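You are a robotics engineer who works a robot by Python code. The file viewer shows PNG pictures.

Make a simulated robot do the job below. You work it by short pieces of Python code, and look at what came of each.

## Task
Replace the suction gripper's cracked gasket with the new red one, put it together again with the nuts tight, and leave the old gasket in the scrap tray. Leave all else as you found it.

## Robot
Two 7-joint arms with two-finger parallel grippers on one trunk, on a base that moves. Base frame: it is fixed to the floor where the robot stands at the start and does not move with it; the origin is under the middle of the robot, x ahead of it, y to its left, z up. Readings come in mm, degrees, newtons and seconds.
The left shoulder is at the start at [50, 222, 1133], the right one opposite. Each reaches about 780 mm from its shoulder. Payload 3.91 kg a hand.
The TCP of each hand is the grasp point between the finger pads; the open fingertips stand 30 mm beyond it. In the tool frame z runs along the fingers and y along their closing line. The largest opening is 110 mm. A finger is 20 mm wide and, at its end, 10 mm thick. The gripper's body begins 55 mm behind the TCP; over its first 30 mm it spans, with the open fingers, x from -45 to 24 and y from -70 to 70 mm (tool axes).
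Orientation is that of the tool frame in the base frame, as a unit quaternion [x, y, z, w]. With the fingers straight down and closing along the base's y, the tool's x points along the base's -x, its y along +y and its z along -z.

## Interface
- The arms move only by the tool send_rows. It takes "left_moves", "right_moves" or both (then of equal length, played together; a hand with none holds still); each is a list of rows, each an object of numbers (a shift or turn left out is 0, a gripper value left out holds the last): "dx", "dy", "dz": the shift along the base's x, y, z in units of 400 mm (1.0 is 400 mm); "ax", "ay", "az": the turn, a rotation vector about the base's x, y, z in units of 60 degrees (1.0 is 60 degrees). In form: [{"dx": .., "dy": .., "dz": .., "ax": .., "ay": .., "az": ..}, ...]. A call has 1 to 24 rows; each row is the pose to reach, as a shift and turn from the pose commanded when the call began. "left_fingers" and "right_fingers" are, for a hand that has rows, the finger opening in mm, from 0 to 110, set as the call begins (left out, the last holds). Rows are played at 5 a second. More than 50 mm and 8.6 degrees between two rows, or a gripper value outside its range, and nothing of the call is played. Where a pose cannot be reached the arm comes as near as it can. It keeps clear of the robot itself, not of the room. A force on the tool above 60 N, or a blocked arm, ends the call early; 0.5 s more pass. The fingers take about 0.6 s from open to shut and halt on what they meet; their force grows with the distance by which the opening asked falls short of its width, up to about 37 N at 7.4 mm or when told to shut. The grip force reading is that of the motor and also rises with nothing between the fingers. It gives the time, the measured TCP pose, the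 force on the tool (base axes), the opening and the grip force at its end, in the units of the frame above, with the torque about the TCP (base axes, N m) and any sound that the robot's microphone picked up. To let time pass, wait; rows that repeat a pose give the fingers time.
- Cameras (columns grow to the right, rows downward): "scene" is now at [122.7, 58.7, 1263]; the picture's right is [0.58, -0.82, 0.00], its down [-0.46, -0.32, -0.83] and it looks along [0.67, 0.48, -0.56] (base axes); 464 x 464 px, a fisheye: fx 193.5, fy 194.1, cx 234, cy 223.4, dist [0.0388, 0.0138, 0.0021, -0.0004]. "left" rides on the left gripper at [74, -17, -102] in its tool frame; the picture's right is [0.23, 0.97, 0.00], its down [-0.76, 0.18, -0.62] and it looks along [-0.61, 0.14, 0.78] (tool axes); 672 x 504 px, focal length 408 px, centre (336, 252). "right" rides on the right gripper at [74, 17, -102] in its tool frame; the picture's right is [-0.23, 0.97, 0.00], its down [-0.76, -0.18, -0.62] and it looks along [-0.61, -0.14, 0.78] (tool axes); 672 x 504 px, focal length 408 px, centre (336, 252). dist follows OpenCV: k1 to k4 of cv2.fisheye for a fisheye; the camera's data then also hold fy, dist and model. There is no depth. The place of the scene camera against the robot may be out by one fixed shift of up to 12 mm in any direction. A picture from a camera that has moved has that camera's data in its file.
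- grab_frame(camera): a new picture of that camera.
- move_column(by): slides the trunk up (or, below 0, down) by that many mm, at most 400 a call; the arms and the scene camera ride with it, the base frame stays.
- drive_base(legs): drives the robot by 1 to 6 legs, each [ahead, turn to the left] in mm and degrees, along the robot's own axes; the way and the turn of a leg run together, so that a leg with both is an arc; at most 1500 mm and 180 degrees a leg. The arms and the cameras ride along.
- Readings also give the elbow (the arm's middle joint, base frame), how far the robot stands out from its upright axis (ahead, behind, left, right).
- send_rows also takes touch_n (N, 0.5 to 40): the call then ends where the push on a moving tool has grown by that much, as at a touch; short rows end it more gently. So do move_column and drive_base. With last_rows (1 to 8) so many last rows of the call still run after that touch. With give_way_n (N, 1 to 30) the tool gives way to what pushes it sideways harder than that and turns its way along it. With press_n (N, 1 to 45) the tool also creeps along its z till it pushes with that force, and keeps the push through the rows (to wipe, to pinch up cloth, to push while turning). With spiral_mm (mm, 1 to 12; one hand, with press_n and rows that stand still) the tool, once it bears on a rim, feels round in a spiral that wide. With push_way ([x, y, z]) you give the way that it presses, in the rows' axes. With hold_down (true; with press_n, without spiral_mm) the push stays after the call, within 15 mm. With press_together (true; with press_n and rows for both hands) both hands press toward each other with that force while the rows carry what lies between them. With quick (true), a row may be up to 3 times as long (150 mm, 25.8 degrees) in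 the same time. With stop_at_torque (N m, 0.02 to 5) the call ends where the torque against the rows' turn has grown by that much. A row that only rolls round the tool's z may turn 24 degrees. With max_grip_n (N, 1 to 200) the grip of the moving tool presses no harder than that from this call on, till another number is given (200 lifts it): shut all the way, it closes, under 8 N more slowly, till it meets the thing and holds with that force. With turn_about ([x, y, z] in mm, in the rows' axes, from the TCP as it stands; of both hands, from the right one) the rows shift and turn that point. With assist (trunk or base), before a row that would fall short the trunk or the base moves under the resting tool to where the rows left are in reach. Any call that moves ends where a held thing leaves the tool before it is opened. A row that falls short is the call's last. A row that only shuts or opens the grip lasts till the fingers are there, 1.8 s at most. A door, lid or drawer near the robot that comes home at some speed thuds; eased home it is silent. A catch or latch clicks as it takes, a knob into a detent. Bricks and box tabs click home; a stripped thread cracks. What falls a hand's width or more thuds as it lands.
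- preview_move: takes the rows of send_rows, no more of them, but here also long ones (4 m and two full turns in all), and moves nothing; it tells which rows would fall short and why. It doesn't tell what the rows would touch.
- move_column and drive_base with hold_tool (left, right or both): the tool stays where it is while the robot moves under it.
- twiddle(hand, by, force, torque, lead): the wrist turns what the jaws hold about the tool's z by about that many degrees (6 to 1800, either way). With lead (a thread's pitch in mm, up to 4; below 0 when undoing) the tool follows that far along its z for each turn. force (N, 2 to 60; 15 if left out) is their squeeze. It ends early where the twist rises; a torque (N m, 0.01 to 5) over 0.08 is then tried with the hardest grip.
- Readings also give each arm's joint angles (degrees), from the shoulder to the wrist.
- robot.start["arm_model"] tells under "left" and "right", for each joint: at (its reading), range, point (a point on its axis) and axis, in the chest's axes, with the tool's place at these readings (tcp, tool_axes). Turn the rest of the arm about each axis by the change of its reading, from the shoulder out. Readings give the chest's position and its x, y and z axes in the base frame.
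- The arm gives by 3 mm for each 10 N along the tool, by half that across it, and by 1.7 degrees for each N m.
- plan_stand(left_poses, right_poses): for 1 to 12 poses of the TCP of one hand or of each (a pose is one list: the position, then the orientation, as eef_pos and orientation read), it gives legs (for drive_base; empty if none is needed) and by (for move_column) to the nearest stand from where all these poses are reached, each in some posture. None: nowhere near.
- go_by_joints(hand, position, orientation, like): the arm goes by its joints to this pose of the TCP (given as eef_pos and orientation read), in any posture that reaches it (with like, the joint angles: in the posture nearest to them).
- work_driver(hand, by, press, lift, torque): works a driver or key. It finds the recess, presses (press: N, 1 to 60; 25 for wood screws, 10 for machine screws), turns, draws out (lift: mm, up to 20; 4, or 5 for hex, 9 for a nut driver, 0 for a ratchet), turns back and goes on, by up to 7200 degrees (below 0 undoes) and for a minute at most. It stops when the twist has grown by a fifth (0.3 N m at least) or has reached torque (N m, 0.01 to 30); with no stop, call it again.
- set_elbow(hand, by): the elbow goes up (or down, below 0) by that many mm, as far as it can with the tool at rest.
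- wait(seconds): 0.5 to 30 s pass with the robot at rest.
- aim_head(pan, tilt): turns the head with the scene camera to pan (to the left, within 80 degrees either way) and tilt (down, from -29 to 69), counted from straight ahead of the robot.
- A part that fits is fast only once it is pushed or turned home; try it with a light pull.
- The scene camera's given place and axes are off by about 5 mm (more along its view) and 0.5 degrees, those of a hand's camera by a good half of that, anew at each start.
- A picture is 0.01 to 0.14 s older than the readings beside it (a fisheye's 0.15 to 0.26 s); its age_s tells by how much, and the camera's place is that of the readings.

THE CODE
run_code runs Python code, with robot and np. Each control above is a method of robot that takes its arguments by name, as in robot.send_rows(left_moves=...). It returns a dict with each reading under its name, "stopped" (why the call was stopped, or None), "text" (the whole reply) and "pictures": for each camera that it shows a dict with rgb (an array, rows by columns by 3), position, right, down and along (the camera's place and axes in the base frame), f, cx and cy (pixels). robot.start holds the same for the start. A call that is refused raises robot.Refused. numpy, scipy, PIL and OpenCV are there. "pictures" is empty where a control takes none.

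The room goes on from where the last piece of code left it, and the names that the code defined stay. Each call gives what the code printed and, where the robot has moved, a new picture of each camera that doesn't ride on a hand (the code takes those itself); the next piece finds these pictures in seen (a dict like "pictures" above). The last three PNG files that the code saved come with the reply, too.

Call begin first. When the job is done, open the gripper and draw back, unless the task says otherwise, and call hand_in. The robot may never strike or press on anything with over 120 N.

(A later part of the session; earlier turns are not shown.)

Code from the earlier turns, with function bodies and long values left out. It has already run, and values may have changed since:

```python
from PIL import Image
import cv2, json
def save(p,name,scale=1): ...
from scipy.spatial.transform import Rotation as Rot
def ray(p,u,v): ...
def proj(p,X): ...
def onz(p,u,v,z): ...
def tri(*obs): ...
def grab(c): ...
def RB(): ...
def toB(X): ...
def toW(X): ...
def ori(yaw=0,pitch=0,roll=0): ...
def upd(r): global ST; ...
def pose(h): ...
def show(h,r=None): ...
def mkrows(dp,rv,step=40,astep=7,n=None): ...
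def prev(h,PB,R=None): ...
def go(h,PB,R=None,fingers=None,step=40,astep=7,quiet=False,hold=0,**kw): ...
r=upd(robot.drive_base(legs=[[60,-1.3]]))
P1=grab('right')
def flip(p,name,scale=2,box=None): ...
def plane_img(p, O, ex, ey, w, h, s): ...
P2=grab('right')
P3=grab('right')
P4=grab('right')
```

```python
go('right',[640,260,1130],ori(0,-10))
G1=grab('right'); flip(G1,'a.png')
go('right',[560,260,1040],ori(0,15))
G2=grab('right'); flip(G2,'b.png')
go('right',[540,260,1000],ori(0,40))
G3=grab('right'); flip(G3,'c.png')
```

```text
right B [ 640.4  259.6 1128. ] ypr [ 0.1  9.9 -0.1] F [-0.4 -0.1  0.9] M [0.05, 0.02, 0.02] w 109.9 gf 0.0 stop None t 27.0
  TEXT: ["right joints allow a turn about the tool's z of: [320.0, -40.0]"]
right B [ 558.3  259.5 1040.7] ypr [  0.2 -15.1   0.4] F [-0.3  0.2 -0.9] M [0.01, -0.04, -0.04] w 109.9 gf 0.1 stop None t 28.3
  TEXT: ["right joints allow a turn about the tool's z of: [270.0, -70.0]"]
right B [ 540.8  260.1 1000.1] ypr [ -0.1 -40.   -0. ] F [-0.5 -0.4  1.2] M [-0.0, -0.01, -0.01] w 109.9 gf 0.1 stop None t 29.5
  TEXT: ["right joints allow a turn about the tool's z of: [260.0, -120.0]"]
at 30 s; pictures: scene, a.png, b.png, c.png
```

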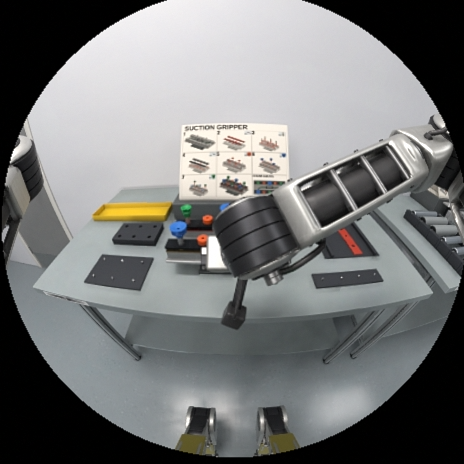

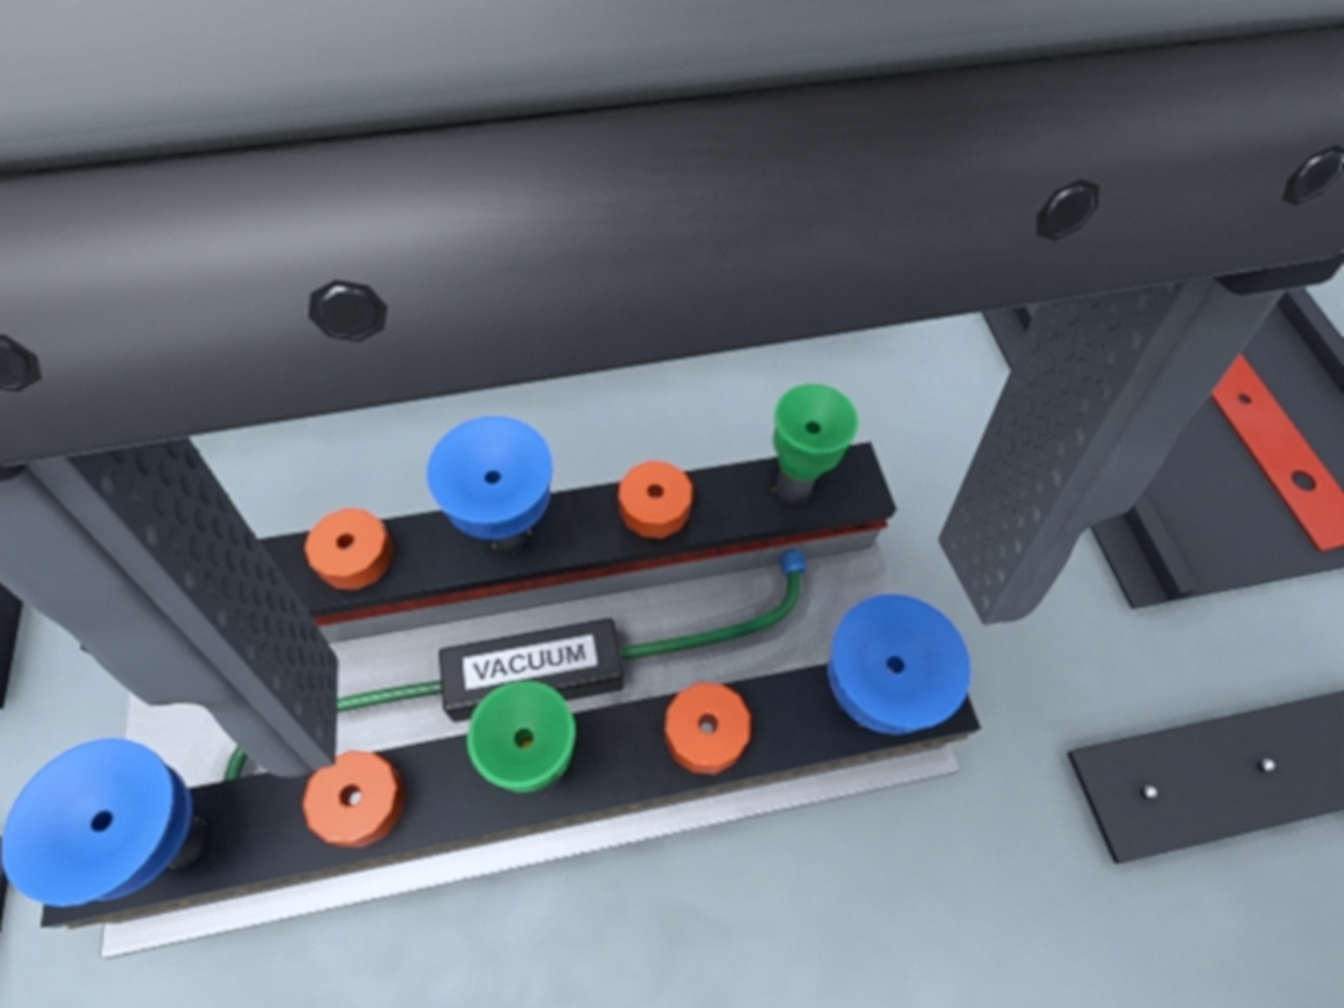

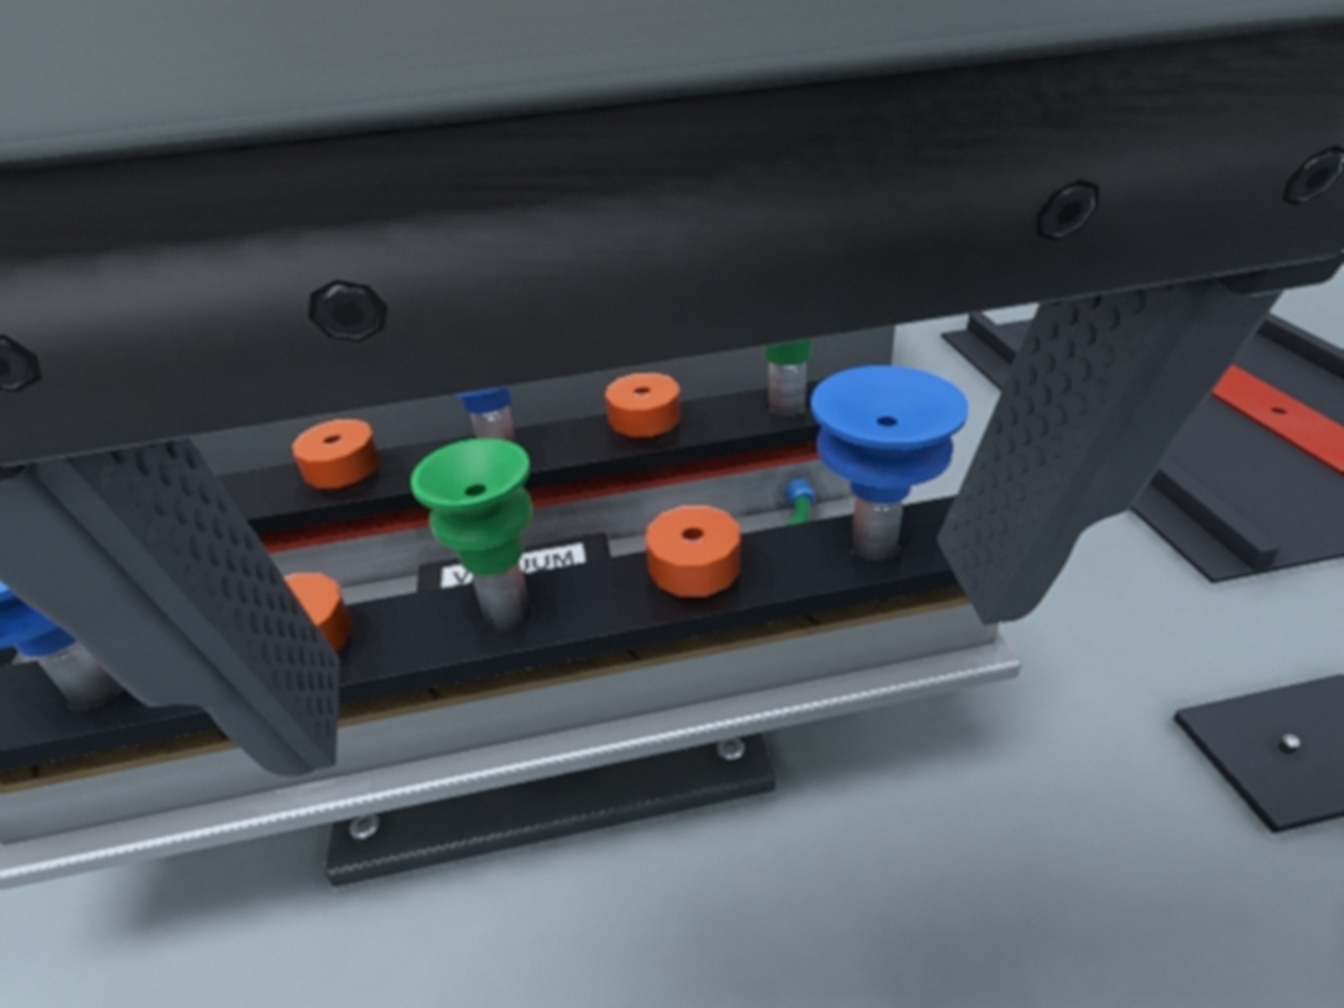

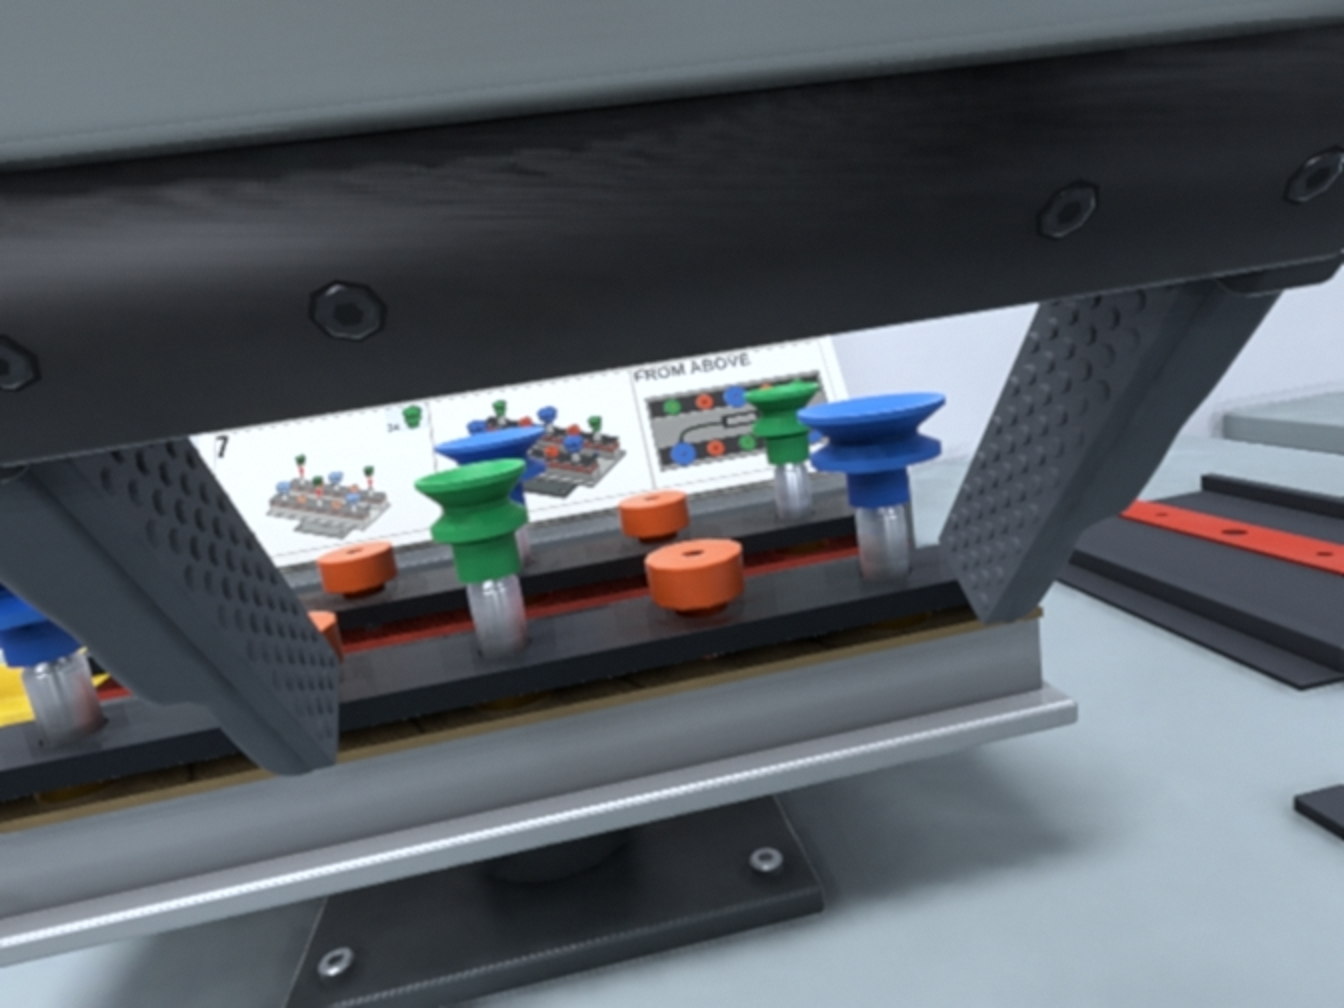

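```python
def F(p,x,y): return (p,672-x/2,504-y/2)
def T(name,*obs):
    X,e=tri(*[F(*o) for o in obs]); print(name,toB(X),e); return toB(X)
pts={}
pts['cupR']=T('cupR hole',(G1,895,665),(G2,887,422))
pts['cupM']=T('cupM hole',(G1,524,739),(G2,475,490))
pts['nutR']=T('nutR',(G1,707,723),(G2,693,533),(G3,693,553))
pts['nutRb']=T('nutRb',(G1,655,491),(G2,642,390),(G3,653,499))
pts['nutLb']=T('nutLb',(G1,345,541),(G2,332,439),(G3,353,550))
T('cupR rim c',(G1,900,660),(G2,890,403),(G3,872,406))
T('cupM rim c',(G1,522,735),(G2,471,474),(G3,470,474))
T('plate corner',(G1,957,768),(G2,1018,661),(G3,1076,703))
T('base corner',(G2,774,780),(G3,822,892))
T('pin1',(G1,1151,792),(G2,1291,742))
T('strip corner',(G1,1070,752),(G2,1175,714),(G3,1295,795))
T('rack corner',(G1,1134,606),(G2,1213,580),(G3,1301,688))
T('stemM at bar',(G2,503,615),(G3,502,648))
T('stemR at bar',(G2,877,550),(G3,886,575))
T('red hole',(G1,1245,399),(G2,1279,410),(G3,1326,554))
T('gasket corner',(G1,966,735),(G3,1042,608))
def Z(name,p,x,y,z): 
    X=toB(onz(*F(p,x,y),z)); print(name,X); return X
pts['cupL']=Z('cupL',G1,101,820,pts['cupR'][2])
pts['nutL']=Z('nutL',G1,350,795,pts['nutR'][2])
pts['cupMb']=Z('cupMb',G1,492,477,pts['cupR'][2])
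pts['cupRb']=Z('cupRb',G1,813,427,pts['cupM'][2])
```

```text
cupR hole [645.5 180.4 995.4] [0.1, 0.1]
cupM hole [647.7 297.  995.4] [0.0, 0.0]
nutR [647.8 238.7 965.3] [0.4, 1.2, 1.0]
nutRb [739.9 236.7 964.8] [0.5, 1.2, 0.9]
nutLb [741.6 354.4 965.3] [0.4, 0.8, 0.9]
cupR rim c [646.2 179.9 999.8] [0.5, 1.3, 1.0]
cupM rim c [648.2 297.4 999.4] [0.4, 0.8, 0.8]
plate corner [622.  135.4 904.9] [0.7, 1.6, 1.1]
base corner [635.  216.3 852.2] [0.4, 0.4]
pin1 [596.7  33.9 861. ] [0.0, 0.0]
strip corner [622.3  58.3 853.4] [0.3, 0.4, 0.5]
rack corner [685.4 -12.3 848.5] [0.9, 1.3, 1.5]
stemM at bar [650.2 298.8 946.6] [0.3, 0.3]
stemR at bar [646.8 179.5 946.3] [1.1, 1.1]
red hole [ 792.2 -142.1  854.6] [0.8, 1.8, 1.5]
gasket corner [629.3 139.6 932.7] [0.5, 0.5]
cupL [650.7 413.8 995.4]
nutL [649.6 355.8 965.3]
cupMb [739.3 295.4 995.4]
cupRb [737.2 178.4 995.4]
at 30 s; pictures: none, as the robot has not moved
```

```python
def snap(h):
    r=upd(robot.grab_frame(camera=h)); p=dict(r['pictures'][h])
    if h+'_eef_pos' not in r:
        pass
    p['tcp'],p['R']=pose(h); p['hand']=h
    return p
r=robot.grab_frame(camera='right'); print(r.keys())
CR=[]
go('right',[560,260,1090],ori(0,15),quiet=True)
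for PB,o in [([660,290,1110],ori(0,-5)),([680,330,1130],ori(-45,0)),([690,330,1110],ori(-90,0)),([700,290,1120],ori(-135,0)),([700,290,1110],ori(-180,0)),([690,260,1110],ori(-225,0))]:
    print(prev('right',PB,o))
    go('right',PB,o); robot.wait(seconds=0.5); CR.append(snap('right'))
Image.fromarray(np.vstack([np.hstack([p['rgb'] for p in CR[:3]]),np.hstack([p['rgb'] for p in CR[3:6]])])).save('a.png')
```

```text
dict_keys(['stopped', 'text', 'taken', 'pictures'])
  TEXT: ["right joints allow a turn about the tool's z of: [310.0, -70.0]"]
every row is in reach
right B [ 662.5  289.9 1107.8] ypr [0.1 5.1 0.1] F [-0.1 -0.1  0.2] M [0.0, -0.02, 0.03] w 109.9 gf 0.2 stop None t 32.0
  TEXT: ["right joints allow a turn about the tool's z of: [320.0, -40.0]"]
every row is in reach
right B [ 678.3  329.7 1129.8] ypr [-44.5  -0.3   0.1] F [-0.2 -0.7 -0.3] M [0.06, -0.01, 0.0] w 109.9 gf 0.0 stop None t 34.2
  TEXT: ["right joints allow a turn about the tool's z of: [270.0, -70.0]"]
right hand would fall short: row 5, 6, 7, 8 (row 5: joint 2 at its end (1 is at the shoulder); short by 3.0 mm and 4.0 degrees; the last pose is in reach with the trunk moved by 50.0 mm; with assist the robot looks for a place from which the rows are in reach)
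right B [ 680.4  329.2 1124. ] ypr [-59.1  -0.4   0. ] F [-0.   0.5  0.2] M [-0.0, 0.03, 0.01] w 109.9 gf 0.1 stop None t 35.6
  TEXT: ['right hand out of reach, approached as far as the arm can: row 3 (row 3: joint 2 at its end (1 is at the shoulder); short by 3.0 mm and 5.0 degrees)', "right joints allow a turn about the tool's z of: [250.0, -90.0]"]
every row is in reach
right B [ 700.7  288.8 1120.1] ypr [-135.1    0.     0. ] F [-0.2  0.4  0.7] M [-0.0, -0.01, -0.03] w 109.9 gf 0.1 stop None t 38.7
  TEXT: ["right joints allow a turn about the tool's z of: [180.0, -160.0]"]
every row is in reach
right B [ 700.2  290.7 1109.4] ypr [179.9   0.    0. ] F [-0.7  0.4  1.5] M [-0.02, -0.02, 0.06] w 109.9 gf 0.2 stop None t 41.0
  TEXT: ["right joints allow a turn about the tool's z of: [130.0, -210.0]"]
every row is in reach
right B [ 688.3  260.5 1109.5] ypr [135.    0.4   0. ] F [0.4 0.5 0.4] M [-0.02, 0.01, -0.01] w 109.9 gf 0.1 stop None t 43.3
  TEXT: ["right joints allow a turn about the tool's z of: [80.0, -260.0]"]
at 44 s; pictures: scene
```

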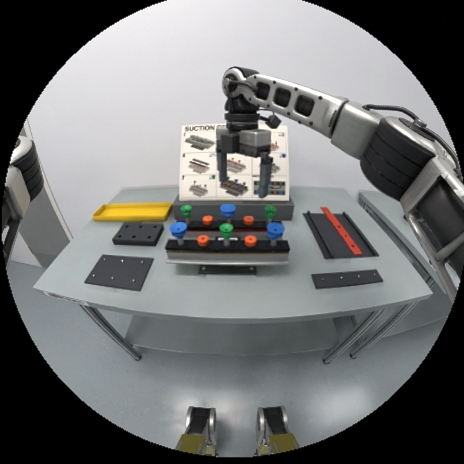

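View /workdir/runs/start0/a.png

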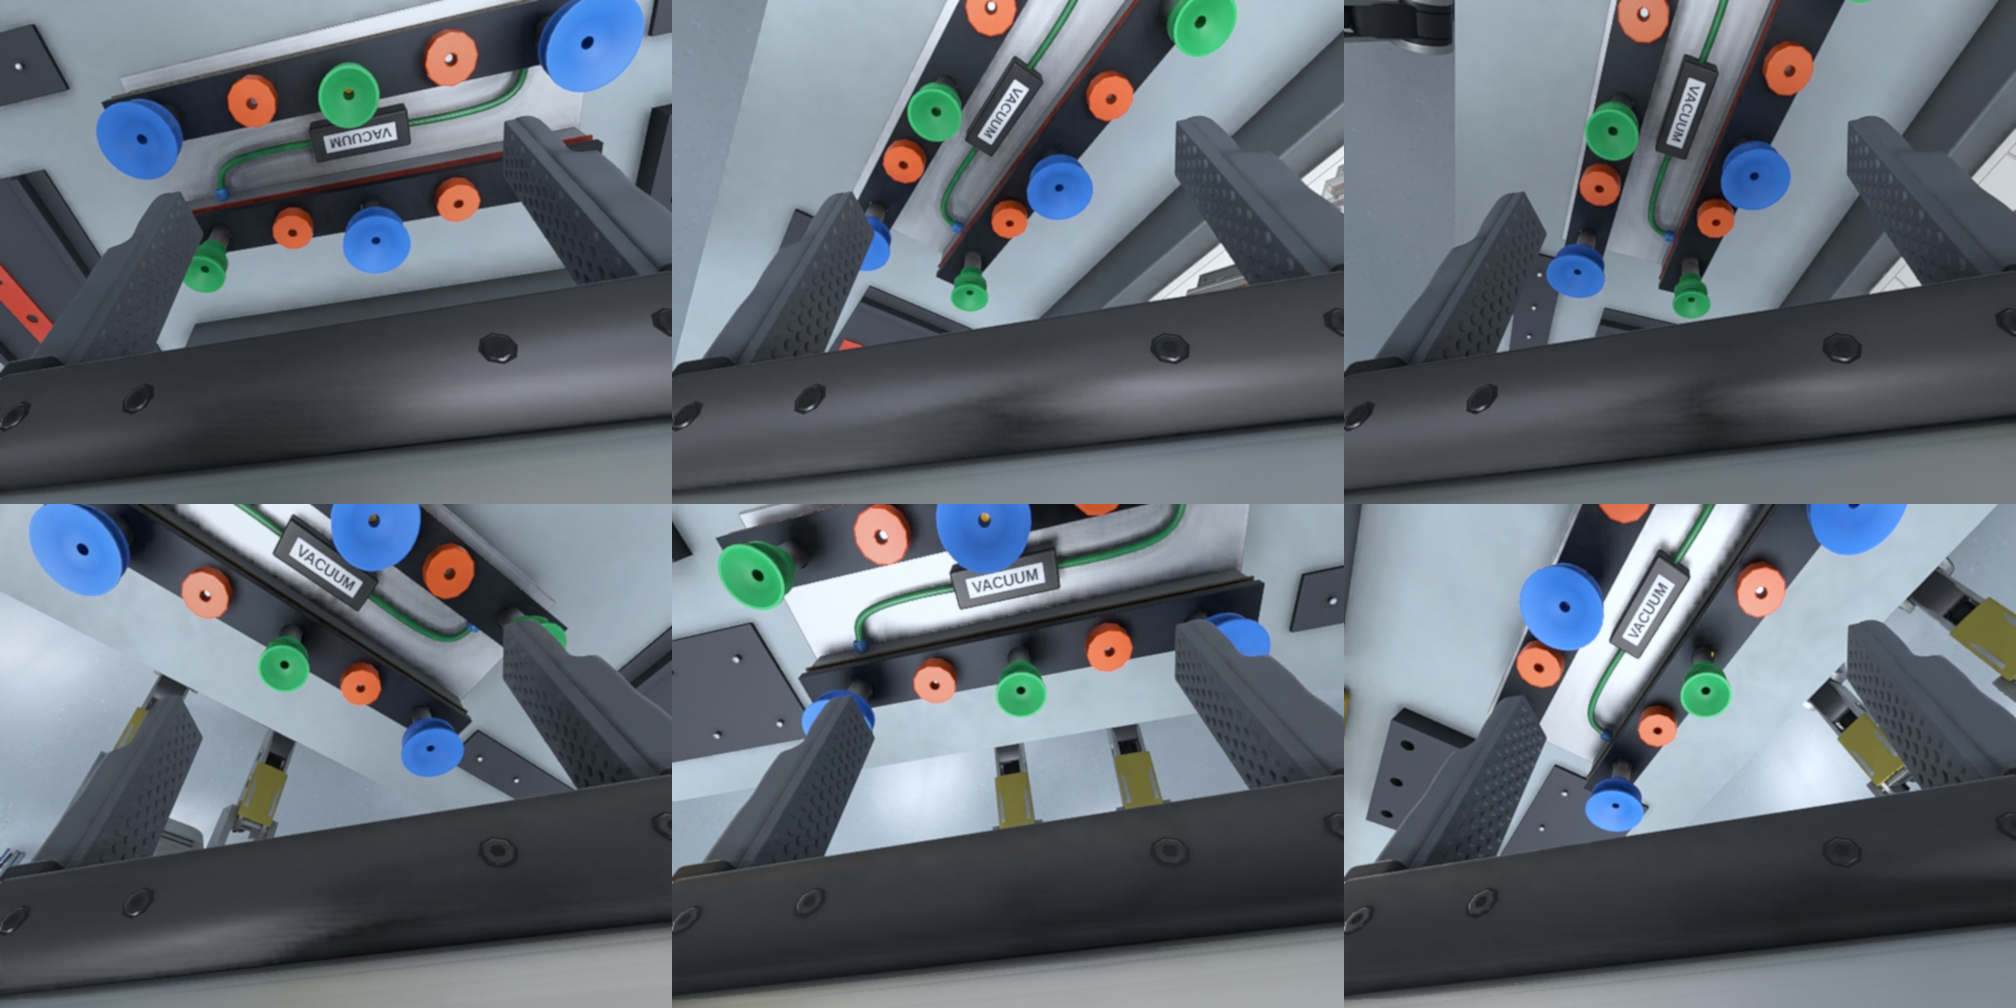

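```python
from scipy import ndimage as ndi
from scipy.optimize import least_squares
pts['cupLb']=np.array([741.5,412.5,995.4])
def chroma(a,kind):
    a=a.astype(float)
    if kind=='b': return a[...,2]-a[...,0]
    if kind=='g': return a[...,1]-a[...,0]
    return a[...,0]-a[...,2]*0.5-a[...,1]*0.5
kinds=dict(cupR='b',cupL='b',cupMb='b',cupM='g',cupRb='g',cupLb='g',nutR='o',nutL='o',nutRb='o',nutLb='o')
def findhole(p,uv,kind,w=20):
    u,v=int(round(uv[0])),int(round(uv[1]))
    if not(8<u<664 and 8<v<496): return None
    u0,v0=max(0,u-w),max(0,v-w)
    a=p['rgb'][v0:v+w+1,u0:u+w+1]
    c=chroma(a,kind)
    if kind!='o': c=np.minimum(c,a[...,2 if kind=='b' else 1].astype(float)*0.6)
    top=np.percentile(c,70)
    if top<35: return None
    m=c<top*0.55
    lab,n=ndi.label(m); best=None
    for i in range(1,n+1):
        mm=lab==i
        if mm[0].any() or mm[-1].any() or mm[:,0].any() or mm[:,-1].any(): continue
        if mm.sum()<8: continue
        mm=ndi.binary_fill_holes(mm)
        md=ndi.binary_dilation(mm,iterations=2)
        ring=ndi.binary_dilation(md,iterations=1)&~md
        bg=np.median(c[ring])
        wt=np.clip((bg*0.8-c)/(bg*0.45),0,1)*md
        wt[ndi.binary_erosion(mm)]=1
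        yy,xx=np.mgrid[:c.shape[0],:c.shape[1]]
        q=np.array([(wt*xx).sum()/wt.sum()+u0+0.5,(wt*yy).sum()/wt.sum()+v0+0.5])
        d=np.linalg.norm(q-uv)
        if d<14 and (best is None or d<best[0]): best=(d,q)
    return None if best is None else best[1]
def corr(p,c):
    # c: 3 shift, 3 rotvec(deg) in camera axes
    M=np.c_[p['right'],p['down'],p['along']]
    U,_,Vt=np.linalg.svd(M);M=U@Vt
    M2=M@Rot.from_rotvec(np.radians(c[3:6])).as_matrix()
    q=dict(p);q['position']=p['position']+M@c[:3];q['right'],q['down'],q['along']=M2.T
    if len(c)>6:q['f']=p['f']*(1+c[6]/100)
    return q
def collect(views):
    obs=[]
    for i,p in enumerate(views):
        for k,kind in kinds.items():
            q=findhole(p,proj(p,toW(pts[k])),kind)
            if q is not None: obs.append((i,k,q))
    return obs
def bundle(views,obs,fixed=None):
    names=sorted(set(o[1] for o in obs))
    def res(x):
        vs=[corr(p,x[:7]) for p in views]
        P={k:x[7+3*j:10+3*j] for j,k in enumerate(names)}
        r=[proj(vs[i],toW(P[k]))-q for i,k,q in obs]
        return np.r_[np.concatenate(r),x[:3]/3*0.5,x[3:6]/0.3*0.5,x[6]/0.3*0.5,np.concatenate([(P[k]-pts[k])*0.02 for k in names])]
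    x0=np.r_[np.zeros(7),np.concatenate([pts[k] for k in names])]
    s=least_squares(res,x0,loss='soft_l1',f_scale=0.7)
    r=res(s.x)[:2*len(obs)].reshape(-1,2)
    print('n',len(obs),'rms0',np.sqrt((res(x0)[:2*len(obs)]**2).mean()),'rms',np.sqrt((r**2).mean()),'cal',[round(float(v),2) for v in s.x[:7]])
    for i in range(len(views)):
        ii=[j for j,o in enumerate(obs) if o[0]==i]
        if ii: print(' view',i,len(ii),r[ii].mean(0),np.abs(r[ii]).max().round(1))
    P={k:s.x[7+3*j:10+3*j] for j,k in enumerate(names)}
    for k in names: print(k,P[k])
    return s.x[:7],P
VR=CR+[G1,G2]
obsR=collect(VR)
calR,PR=bundle(VR,obsR)
```

```text
n 51 rms0 4.287185437189079 rms 0.6883710265451153 cal [-0.22, 2.84, 5.9, 0.21, -0.05, -0.07, 0.06]
 view 0 9 [0.9 0.4] 1.8
 view 1 8 [-0.3  1.2] 1.7
 view 2 8 [-0.8 -0.3] 1.5
 view 3 7 [ 0.5 -0.4] 1.9
 view 4 4 [-0.6 -0.3] 0.7
 view 5 5 [0.5 0. ] 1.2
 view 6 8 [-0.2 -0.3] 0.7
 view 7 2 [-0.1 -0.1] 0.2
cupL [653.2 409.5 995.8]
cupLb [742.4 408.7 995.4]
cupM [650.7 294.9 995. ]
cupMb [741.  293.3 994.3]
cupR [648.7 180.1 995.3]
cupRb [739.6 177.3 992.6]
nutL [652.  352.6 964.3]
nutLb [742.2 351.  965. ]
nutR [649.7 237.2 965.4]
nutRb [739.7 235.7 965.9]
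at 44 s; pictures: none, as the robot has not moved
```

```python
def gs(h,PB,o,**k):
    go(h,PB,o,quiet=True,**k); upd(robot.wait(seconds=0.6)); show(h); return snap(h)
_go=go
def go(h,PB,R=None,fingers=None,step=40,astep=7,quiet=False,hold=0,**kw):
    for k in range(4):
        p,R1=pose(h); Rt=R1 if R is None else R
        dp=toW(PB)-p; rv=(Rt*R1.inv()).as_rotvec()
        rows=mkrows(dp,rv,step,astep); more=len(rows)>24-hold
        rows=rows[:24-hold]
        if not more: rows+= [rows[-1]]*hold
        a={h+'_moves':rows}
        if fingers is not None: a[h+'_fingers']=fingers
        r=upd(robot.send_rows(**a,**kw))
        if r['stopped'] or not more: break
    if not quiet or r['stopped']: show(h)
    extra(r)
    return r
def extra(r):
    ex=[l for l in r['text'].split('\n') if not l.startswith(('clock','left_','right_','trunk travel','robot x','stands','chest','head pan','at ')) and 'joints allow a turn' not in l]
    if ex: print('  TEXT:',ex)
go('right',[690,260,1110],ori(-135,0),quiet=True)
go('right',[690,240,1110],ori(-45,0),quiet=True)
CR.append(gs('right',[630,290,1070],ori(0,0)))
CR.append(gs('right',[590,290,1060],ori(0,20)))
CR.append(gs('right',[580,230,1060],ori(0,15,15)))
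CR.append(gs('right',[690,250,1130],ori(0,-20)))
N1=gs('right',[620,-60,1080],ori(0,-10)); flip(N1,'a.png')
N2=gs('right',[760,-100,1090],ori(0,0)); flip(N2,'b.png')
N3=gs('right',[560,-60,960],ori(0,10)); flip(N3,'c.png')
VR=CR+[G1,G2]
obsR=collect(VR)
calR,PR=bundle(VR,obsR)
```

```text
right B [ 631.2  291.3 1068.9] ypr [ 0.2  0.  -0.1] F [-0.2  0.2  0.2] M [-0.0, 0.02, 0.01] w 109.9 gf 0.1 stop None t 52.3
right B [ 589.3  288.9 1060.4] ypr [  0.2 -20.    0.2] F [ 0.5 -0.3 -0.4] M [-0.03, -0.01, -0.03] w 109.9 gf 0.2 stop None t 54.0
right B [ 580.   230.4 1061.3] ypr [ -4.4 -14.5  15.2] F [0.3 0.6 0. ] M [-0.05, -0.0, 0.01] w 109.9 gf 0.0 stop None t 55.7
  TEXT: ['right hand out of reach, approached as far as the arm can: row 6 (row 6: joint 6 at its end (1 is at the shoulder); short by 18.0 mm and 6.0 degrees)']
right B [ 674.7  248.5 1119. ] ypr [-0.3 14.8  2.6] F [ 0.5  0.  -0.2] M [0.03, -0.04, -0.01] w 109.9 gf 0.0 stop None t 58.1
right B [ 620.   -58.3 1079.5] ypr [ 0.1 10.2 -0.1] F [0.4 0.9 0.2] M [-0.03, 0.01, 0.0] w 109.9 gf 0.0 stop None t 60.8
  TEXT: ['right hand out of reach, approached as far as the arm can: row 3 (row 3: joint 7 at its end (1 is at the shoulder); short by 13.0 mm and 1.0 degrees)']
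right B [ 714.2  -87.6 1086.4] ypr [ 0.1  3.  -0.1] F [-0.5 -0.9 -0.4] M [-0.01, 0.03, 0.0] w 109.9 gf 0.0 stop None t 62.6
right B [561.2 -58.4 961.1] ypr [ 0.  -9.6 -0.1] F [ 0.4 -0.   0.3] M [0.02, 0.04, 0.01] w 109.9 gf 0.0 stop None t 64.9
n 76 rms0 3.6788710932929587 rms 0.9073303520041942 cal [-2.48, 2.06, 7.98, 0.35, 0.43, -0.12, -0.14]
 view 0 9 [1.7 0.5] 3.6
 view 1 8 [-0.1  1. ] 1.4
 view 2 8 [-0.7 -0.5] 1.7
 view 3 7 [ 0.4 -0.6] 2.0
 view 4 4 [-0.4 -0. ] 0.6
 view 5 5 [0.8 0.3] 1.4
 view 6 7 [-0.6  0.2] 1.6
 view 7 4 [-1.2  1.5] 2.3
 view 8 5 [-1.  -1.3] 2.5
 view 9 9 [ 0.3 -0.7] 1.3
 view 10 8 [0.  0.3] 0.7
 view 11 2 [ 0.2 -0.7] 1.0
cupL [652.5 410.7 992.5]
cupLb [741.1 408.9 994.9]
cupM [650.6 295.  992.7]
cupMb [740.9 293.7 992.2]
cupR [648.9 180.1 993.4]
cupRb [739.9 177.5 990.3]
nutL [651.6 352.9 962.2]
nutLb [742.1 351.4 962.9]
nutR [649.8 237.1 962.7]
nutRb [740.  235.8 963. ]
at 65 s; pictures: scene, a.png, b.png, c.png
```

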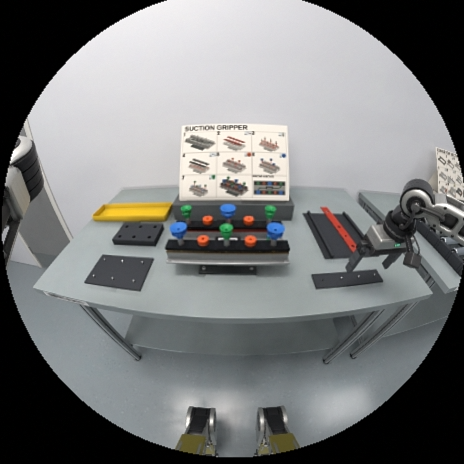

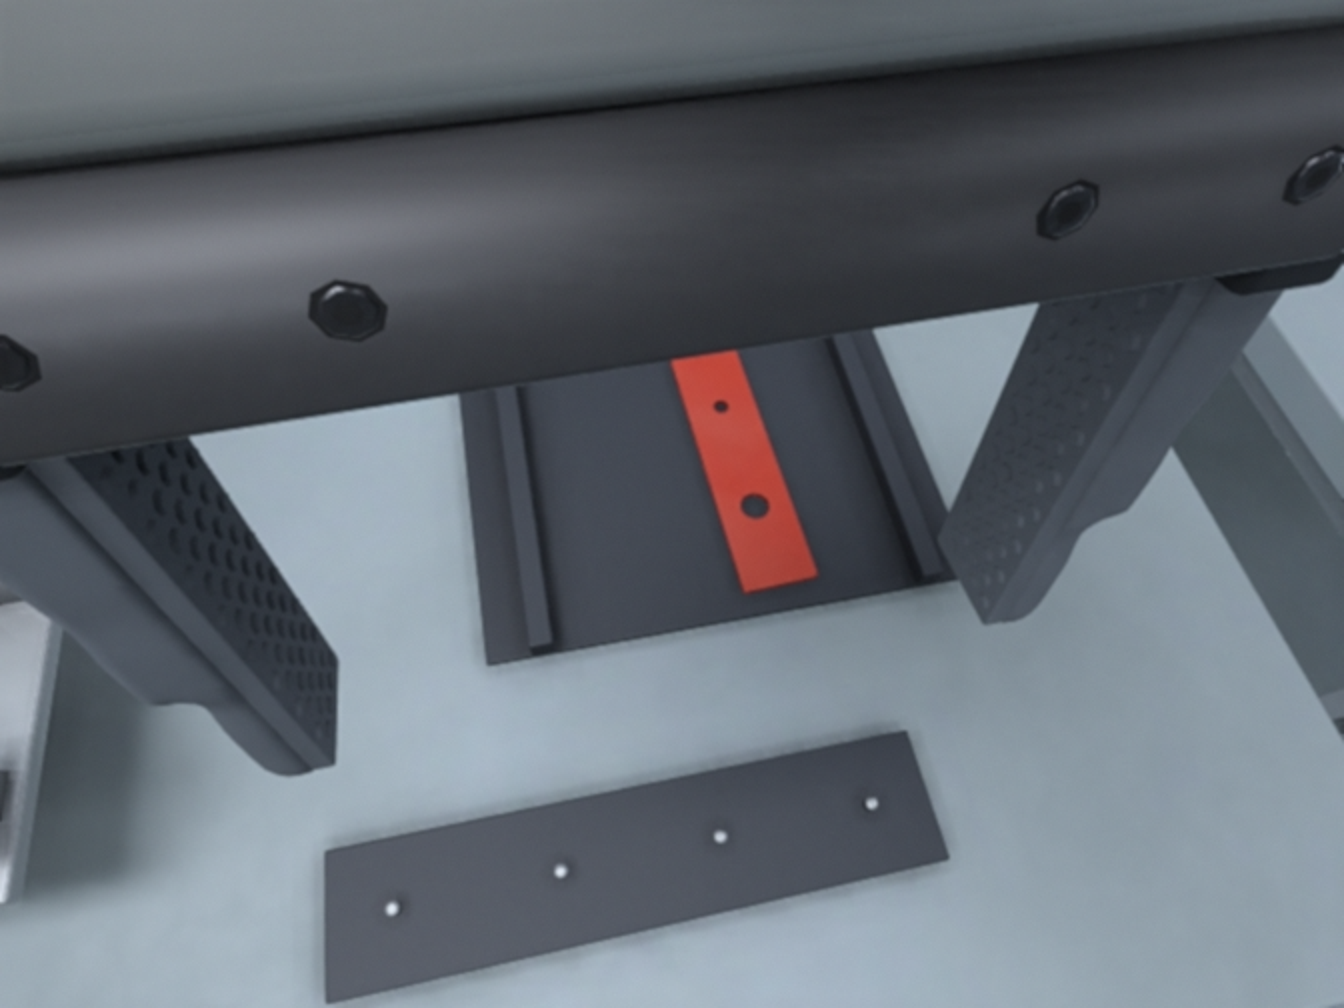

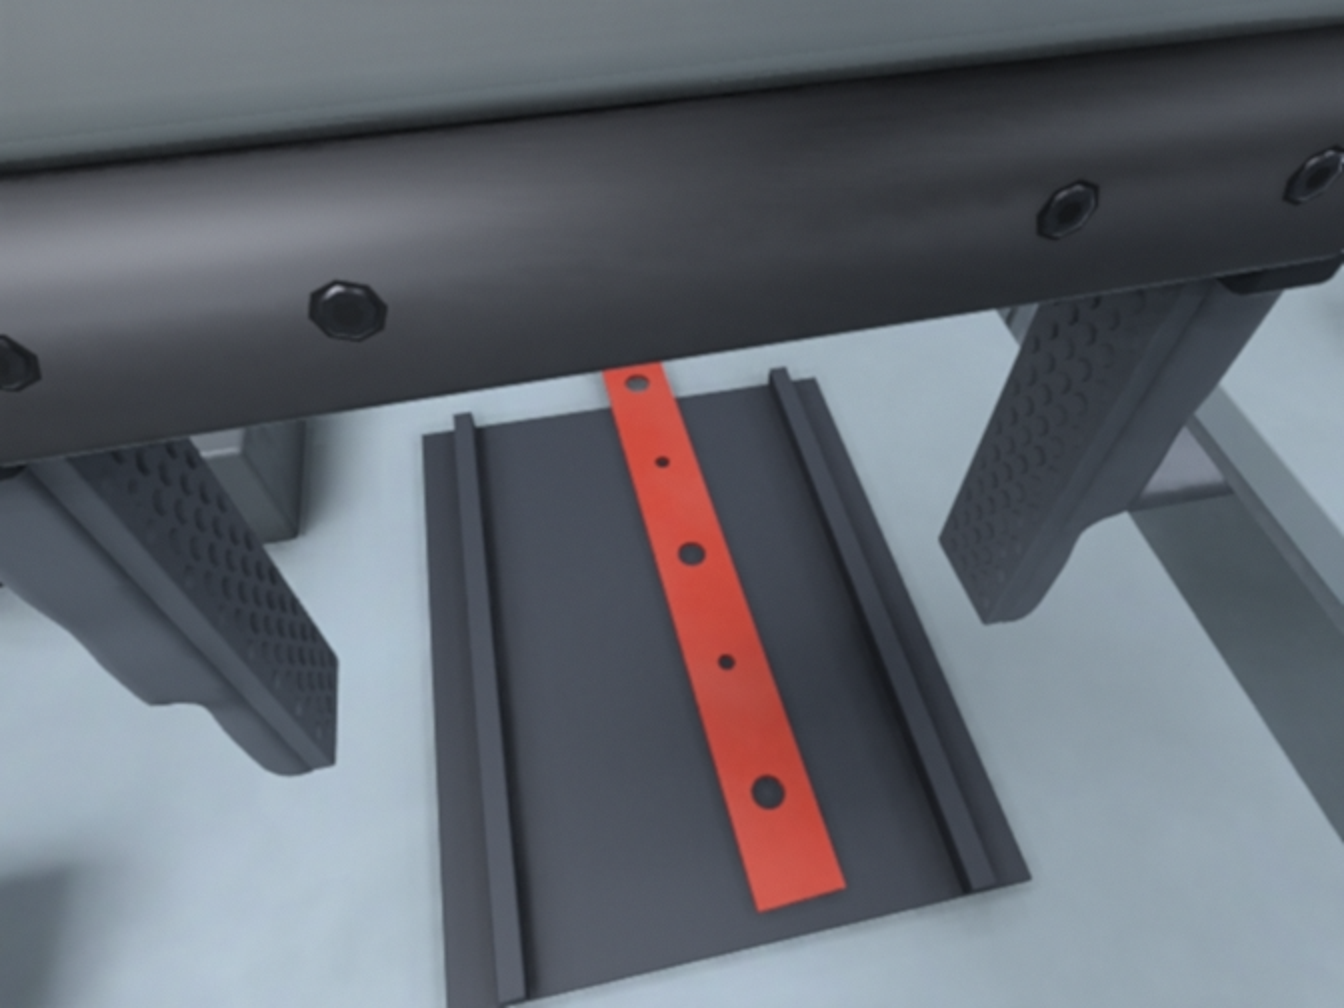

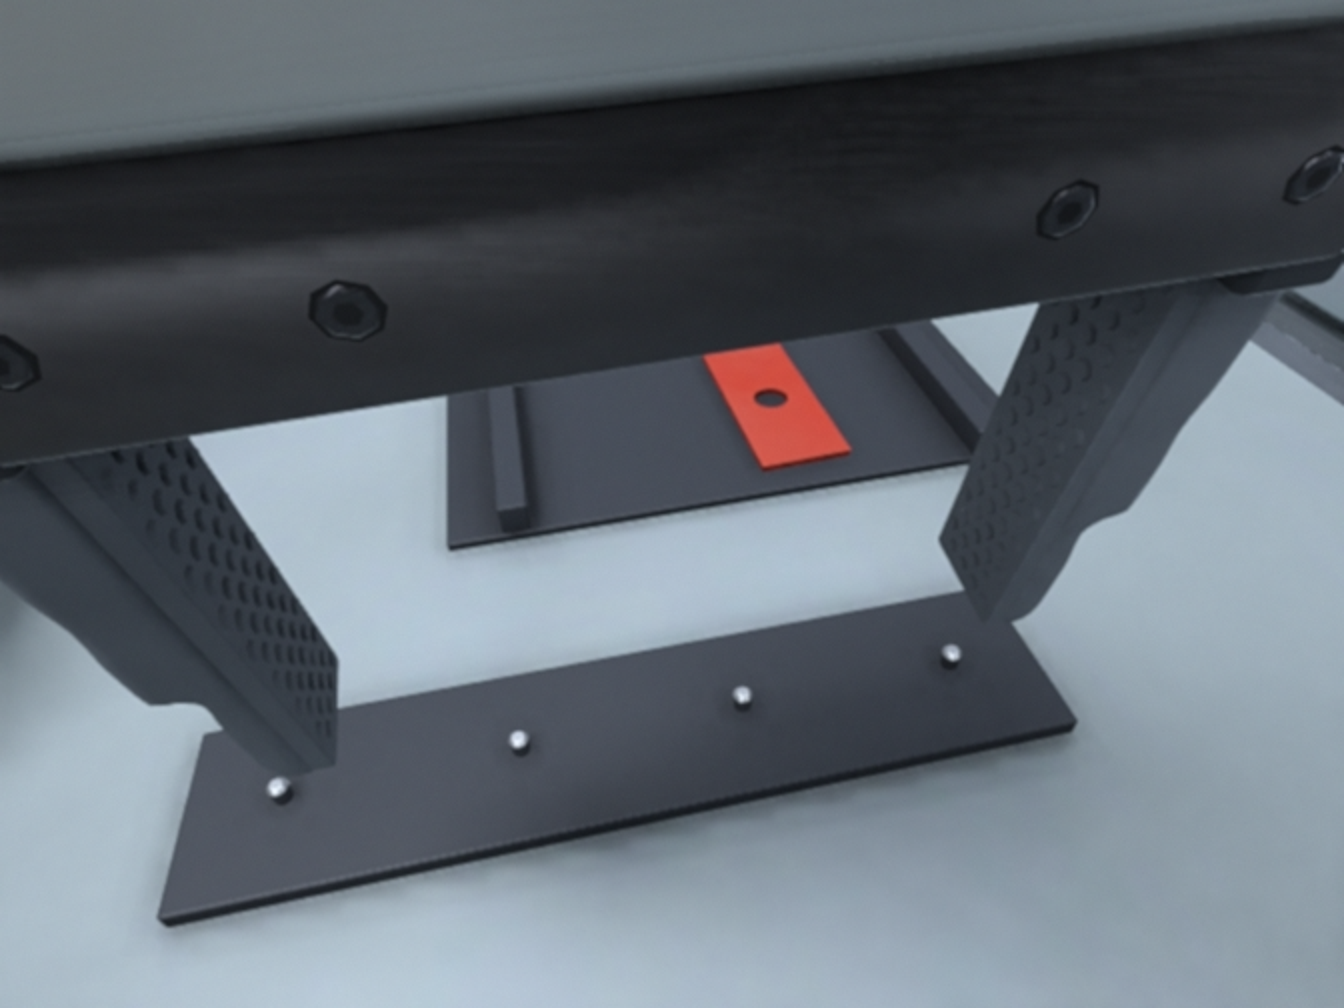

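```python
for p in CR+[N1,N2,N3]:
    M=np.c_[p['right'],p['down'],p['along']]
    Mt=p['R'].inv()*Rot.from_matrix(M)
    print(p['R'].inv().apply(p['position']-p['tcp']),np.round(Mt.as_euler('xyz',degrees=True),2).tolist())
c=lambda p:corr(p,calR)
n1,n2,n3=c(N1),c(N2),c(N3)
for i,(a,b) in enumerate([((392,908),(278,788)),((561,870),(519,740)),((720,836),(742,694)),((871,803),(951,653))]):
    pts['npin%d'%i]=T('npin',(n1,*a),(n3,*b))
T('strip c',(n1,948,858),(n3,1076,721))
T('strip c',(n1,326,851),(n3,202,735))
T('g hole',(n1,755,505),(n2,768,792),(n3,771,397))
T('g c1',(n1,745,592),(n2,758,911),(n3,763,466))
T('g c2',(n1,817,575),(n2,846,887),(n3,850,450))
T('rack c',(n1,487,664),(n3,448,546))
T('rail top',(n1,531,648),(n2,501,1002),(n3,498,512))
T('rail top',(n1,552,644),(n2,524,998),(n3,528,507))
for q in [(768,792),(726,662),(691,553),(662,462),(637,383)]: Z('h',n2,*q,853)
for q in [(455,415),(470,414),(771,370),(787,368),(972,890),(995,886)]: Z('rail',n2,*q,862)
```

```text
[  74.5   15.4 -101. ] [-38.99, 0.02, 103.3]
[  73.2   16.8 -101. ] [-38.57, 0.01, 102.9]
[  72.    17.4 -101.5] [-38.49, 0.03, 102.88]
[  73.    17.  -103.5] [-38.47, -0.18, 102.94]
[  74.3   17.2 -103.1] [-38.48, -0.04, 102.91]
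[  75.5   16.5 -103.6] [-38.67, -0.14, 103.0]
[  74.5   17.8 -102.1] [-38.72, 0.12, 103.11]
[  75.1   18.6 -102.2] [-38.55, 0.01, 103.15]
[  72.5   16.8 -101.3] [-38.38, 0.04, 103.09]
[  73.2   16.5 -102.9] [-38.52, -0.14, 103.04]
[  73.9   14.7 -102.4] [-38.74, -0.06, 103.19]
[  72.6   17.9 -101.9] [-38.56, -0.24, 103.18]
[  72.1   16.7 -102.2] [-38.65, -0.06, 103.12]
npin [600.4  34.1 864.1] [0.4, 0.4]
npin [599.7 -25.3 863.8] [0.1, 0.1]
npin [598.5 -84.1 864.9] [0.4, 0.4]
npin [ 597.8 -143.1  864.2] [0.6, 0.6]
strip c [ 573.5 -166.8  858.9] [0.6, 0.6]
strip c [624.9  58.1 859. ] [0.0, 0.0]
g hole [ 733.9 -135.4  858.5] [0.5, 0.2, 0.3]
g c1 [ 693.5 -119.6  858.6] [0.8, 0.4, 0.4]
g c2 [ 694.6 -153.4  858.2] [0.4, 0.4, 0.7]
rack c [684.5  -6.9 855.7] [0.0, 0.0]
rail top [684.7 -26.1 866.2] [0.8, 0.6, 0.6]
rail top [684.2 -34.8 866.9] [0.5, 0.9, 0.6]
h [ 735.4 -136.3  853. ]
h [ 793.5 -134.3  853. ]
h [ 851.9 -132.4  853. ]
h [ 909.3 -130.6  853. ]
h [ 967.2 -128.9  853. ]
rail [956.  -29.1 862. ]
rail [955.1 -36.9 862. ]
rail [ 953. -202.  862.]
rail [ 952.6 -211.1  862. ]
rail [ 683.  -197.8  862. ]
rail [ 682.4 -206.7  862. ]
at 65 s; pictures: none, as the robot has not moved
```

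```python
allv=CR+[N1,N2,N3]
tR=np.mean([p['R'].inv().apply(p['position']-p['tcp']) for p in allv],0)
RR=Rot.concatenate([p['R'].inv()*Rot.from_matrix(np.c_[p['right'],p['down'],p['along']]) for p in allv]).mean()
print(tR,RR.as_matrix().T.round(3).tolist())
def fromtcp(p,a=1.0):
    q=dict(p); pos=p['tcp']+p['R'].apply(tR); M=(p['R']*RR).as_matrix()
    q['position']=a*pos+(1-a)*p['position']
    for i,k in enumerate(['right','down','along']): q[k]=a*M[:,i]+(1-a)*p[k]
    return q
for a in [0,0.5,1]:
    V=[fromtcp(p,a) for p in CR]; print('a',a); cc,PP=bundle(V,collect(V))
for i in range(4):
    r=robot.wait(seconds=0.5); p=grab('right'); print(r['right_eef_pos'],r['right_orientation'],p['position'],p['along'].tolist())
```

```text
[  73.6   16.9 -102.2] [[-0.226, 0.974, 0.001], [-0.761, -0.176, -0.624], [-0.608, -0.142, 0.782]]
a 0
n 66 rms0 3.940343865293722 rms 0.954153913348019 cal [-2.24, 1.81, 8.96, 0.43, 0.34, -0.03, -0.13]
 view 0 9 [1.7 0.5] 3.5
 view 1 8 [-0.1  1. ] 1.5
 view 2 8 [-0.7 -0.4] 1.6
 view 3 7 [ 0.4 -0.6] 1.7
 view 4 4 [-0.5 -0. ] 0.8
 view 5 5 [0.8 0.4] 1.4
 view 6 7 [-0.5  0.2] 1.3
 view 7 4 [-1.  1.] 2.0
 view 8 5 [-1.1 -1.7] 2.4
 view 9 9 [ 0.4 -0.5] 1.4
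cupL [652.8 410.5 991.9]
cupLb [741.  408.6 994.8]
cupM [650.7 295.1 991.7]
cupMb [740.9 293.6 991.3]
cupR [648.8 180.2 992.3]
cupRb [739.8 177.2 989.2]
nutL [651.8 353.  961.6]
nutLb [742.1 351.3 961.9]
nutR [649.7 237.1 961.9]
nutRb [739.9 235.6 961.8]
a 0.5
n 67 rms0 3.846360686618802 rms 0.5106391372293054 cal [-2.04, 1.63, 9.71, 0.35, 0.49, -0.64, -0.12]
 view 0 9 [0.1 0.8] 1.2
 view 1 8 [-0.1  0.3] 0.8
 view 2 8 [-0.1 -0.4] 0.8
 view 3 7 [ 0.1 -0.2] 0.8
 view 4 5 [ 0.1 -0. ] 0.5
 view 5 5 [0.1 0.2] 1.2
 view 6 7 [-0.  0.] 0.6
 view 7 4 [-0.2  0.6] 1.0
 view 8 5 [-0.6 -0.6] 1.7
 view 9 9 [ 0.3 -0.5] 1.2
cupL [651.2 409.1 992.5]
cupLb [740.7 408.6 993.7]
cupM [650.5 294.8 992.8]
cupMb [740.  294.3 992.3]
cupR [650.  180.7 993.2]
cupRb [739.6 179.6 991.5]
nutL [651.  352.2 962.7]
nutLb [740.5 351.6 963.4]
nutR [650.2 237.5 963.7]
nutRb [739.6 236.9 963.6]
a 1
n 67 rms0 3.775476123600961 rms 0.7559573907674568 cal [-1.81, 1.16, 9.54, 0.19, 0.6, -1.18, 0.06]
 view 0 9 [-1.6  1.2] 2.3
 view 1 8 [-0.2 -0.3] 0.9
 view 2 8 [ 0.5 -0.3] 1.0
 view 3 7 [-0.2  0.4] 0.9
 view 4 5 [ 0.6 -0. ] 1.2
 view 5 5 [-0.5  0.1] 1.2
 view 6 7 [ 0.4 -0.1] 1.0
 view 7 4 [ 0.9 -0.1] 2.9
 view 8 5 [-0.3  0.1] 1.2
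 view 9 9 [ 0.2 -0.4] 1.0
cupL [649.9 408.4 992.7]
cupLb [739.2 408.5 995.2]
cupM [650.3 294.6 993.6]
cupMb [739.4 294.8 993.3]
cupR [650.8 181.  994.2]
cupRb [739.4 181.4 993.9]
nutL [650.3 351.7 963.5]
nutLb [739.1 351.9 964.9]
nutR [650.5 237.7 965.3]
nutRb [739.4 237.9 965.2]
[551.8, 117.8, 961.0] [-0.156, 0.984, 0.012, 0.083] [ 462.7  106.7 1049.8] [0.7387, 0.0883, -0.6682]
[551.8, 117.8, 961.0] [-0.156, 0.984, 0.012, 0.083] [ 462.7  106.6 1049.7] [0.7387, 0.0882, -0.6682]
[551.8, 117.8, 961.0] [-0.156, 0.984, 0.012, 0.083] [ 462.7  106.7 1049.7] [0.7387, 0.0882, -0.6682]
[551.8, 117.8, 961.0] [-0.156, 0.984, 0.012, 0.083] [ 462.7  106.7 1049.8] [0.7387, 0.0883, -0.6682]
at 67 s; pictures: scene
```

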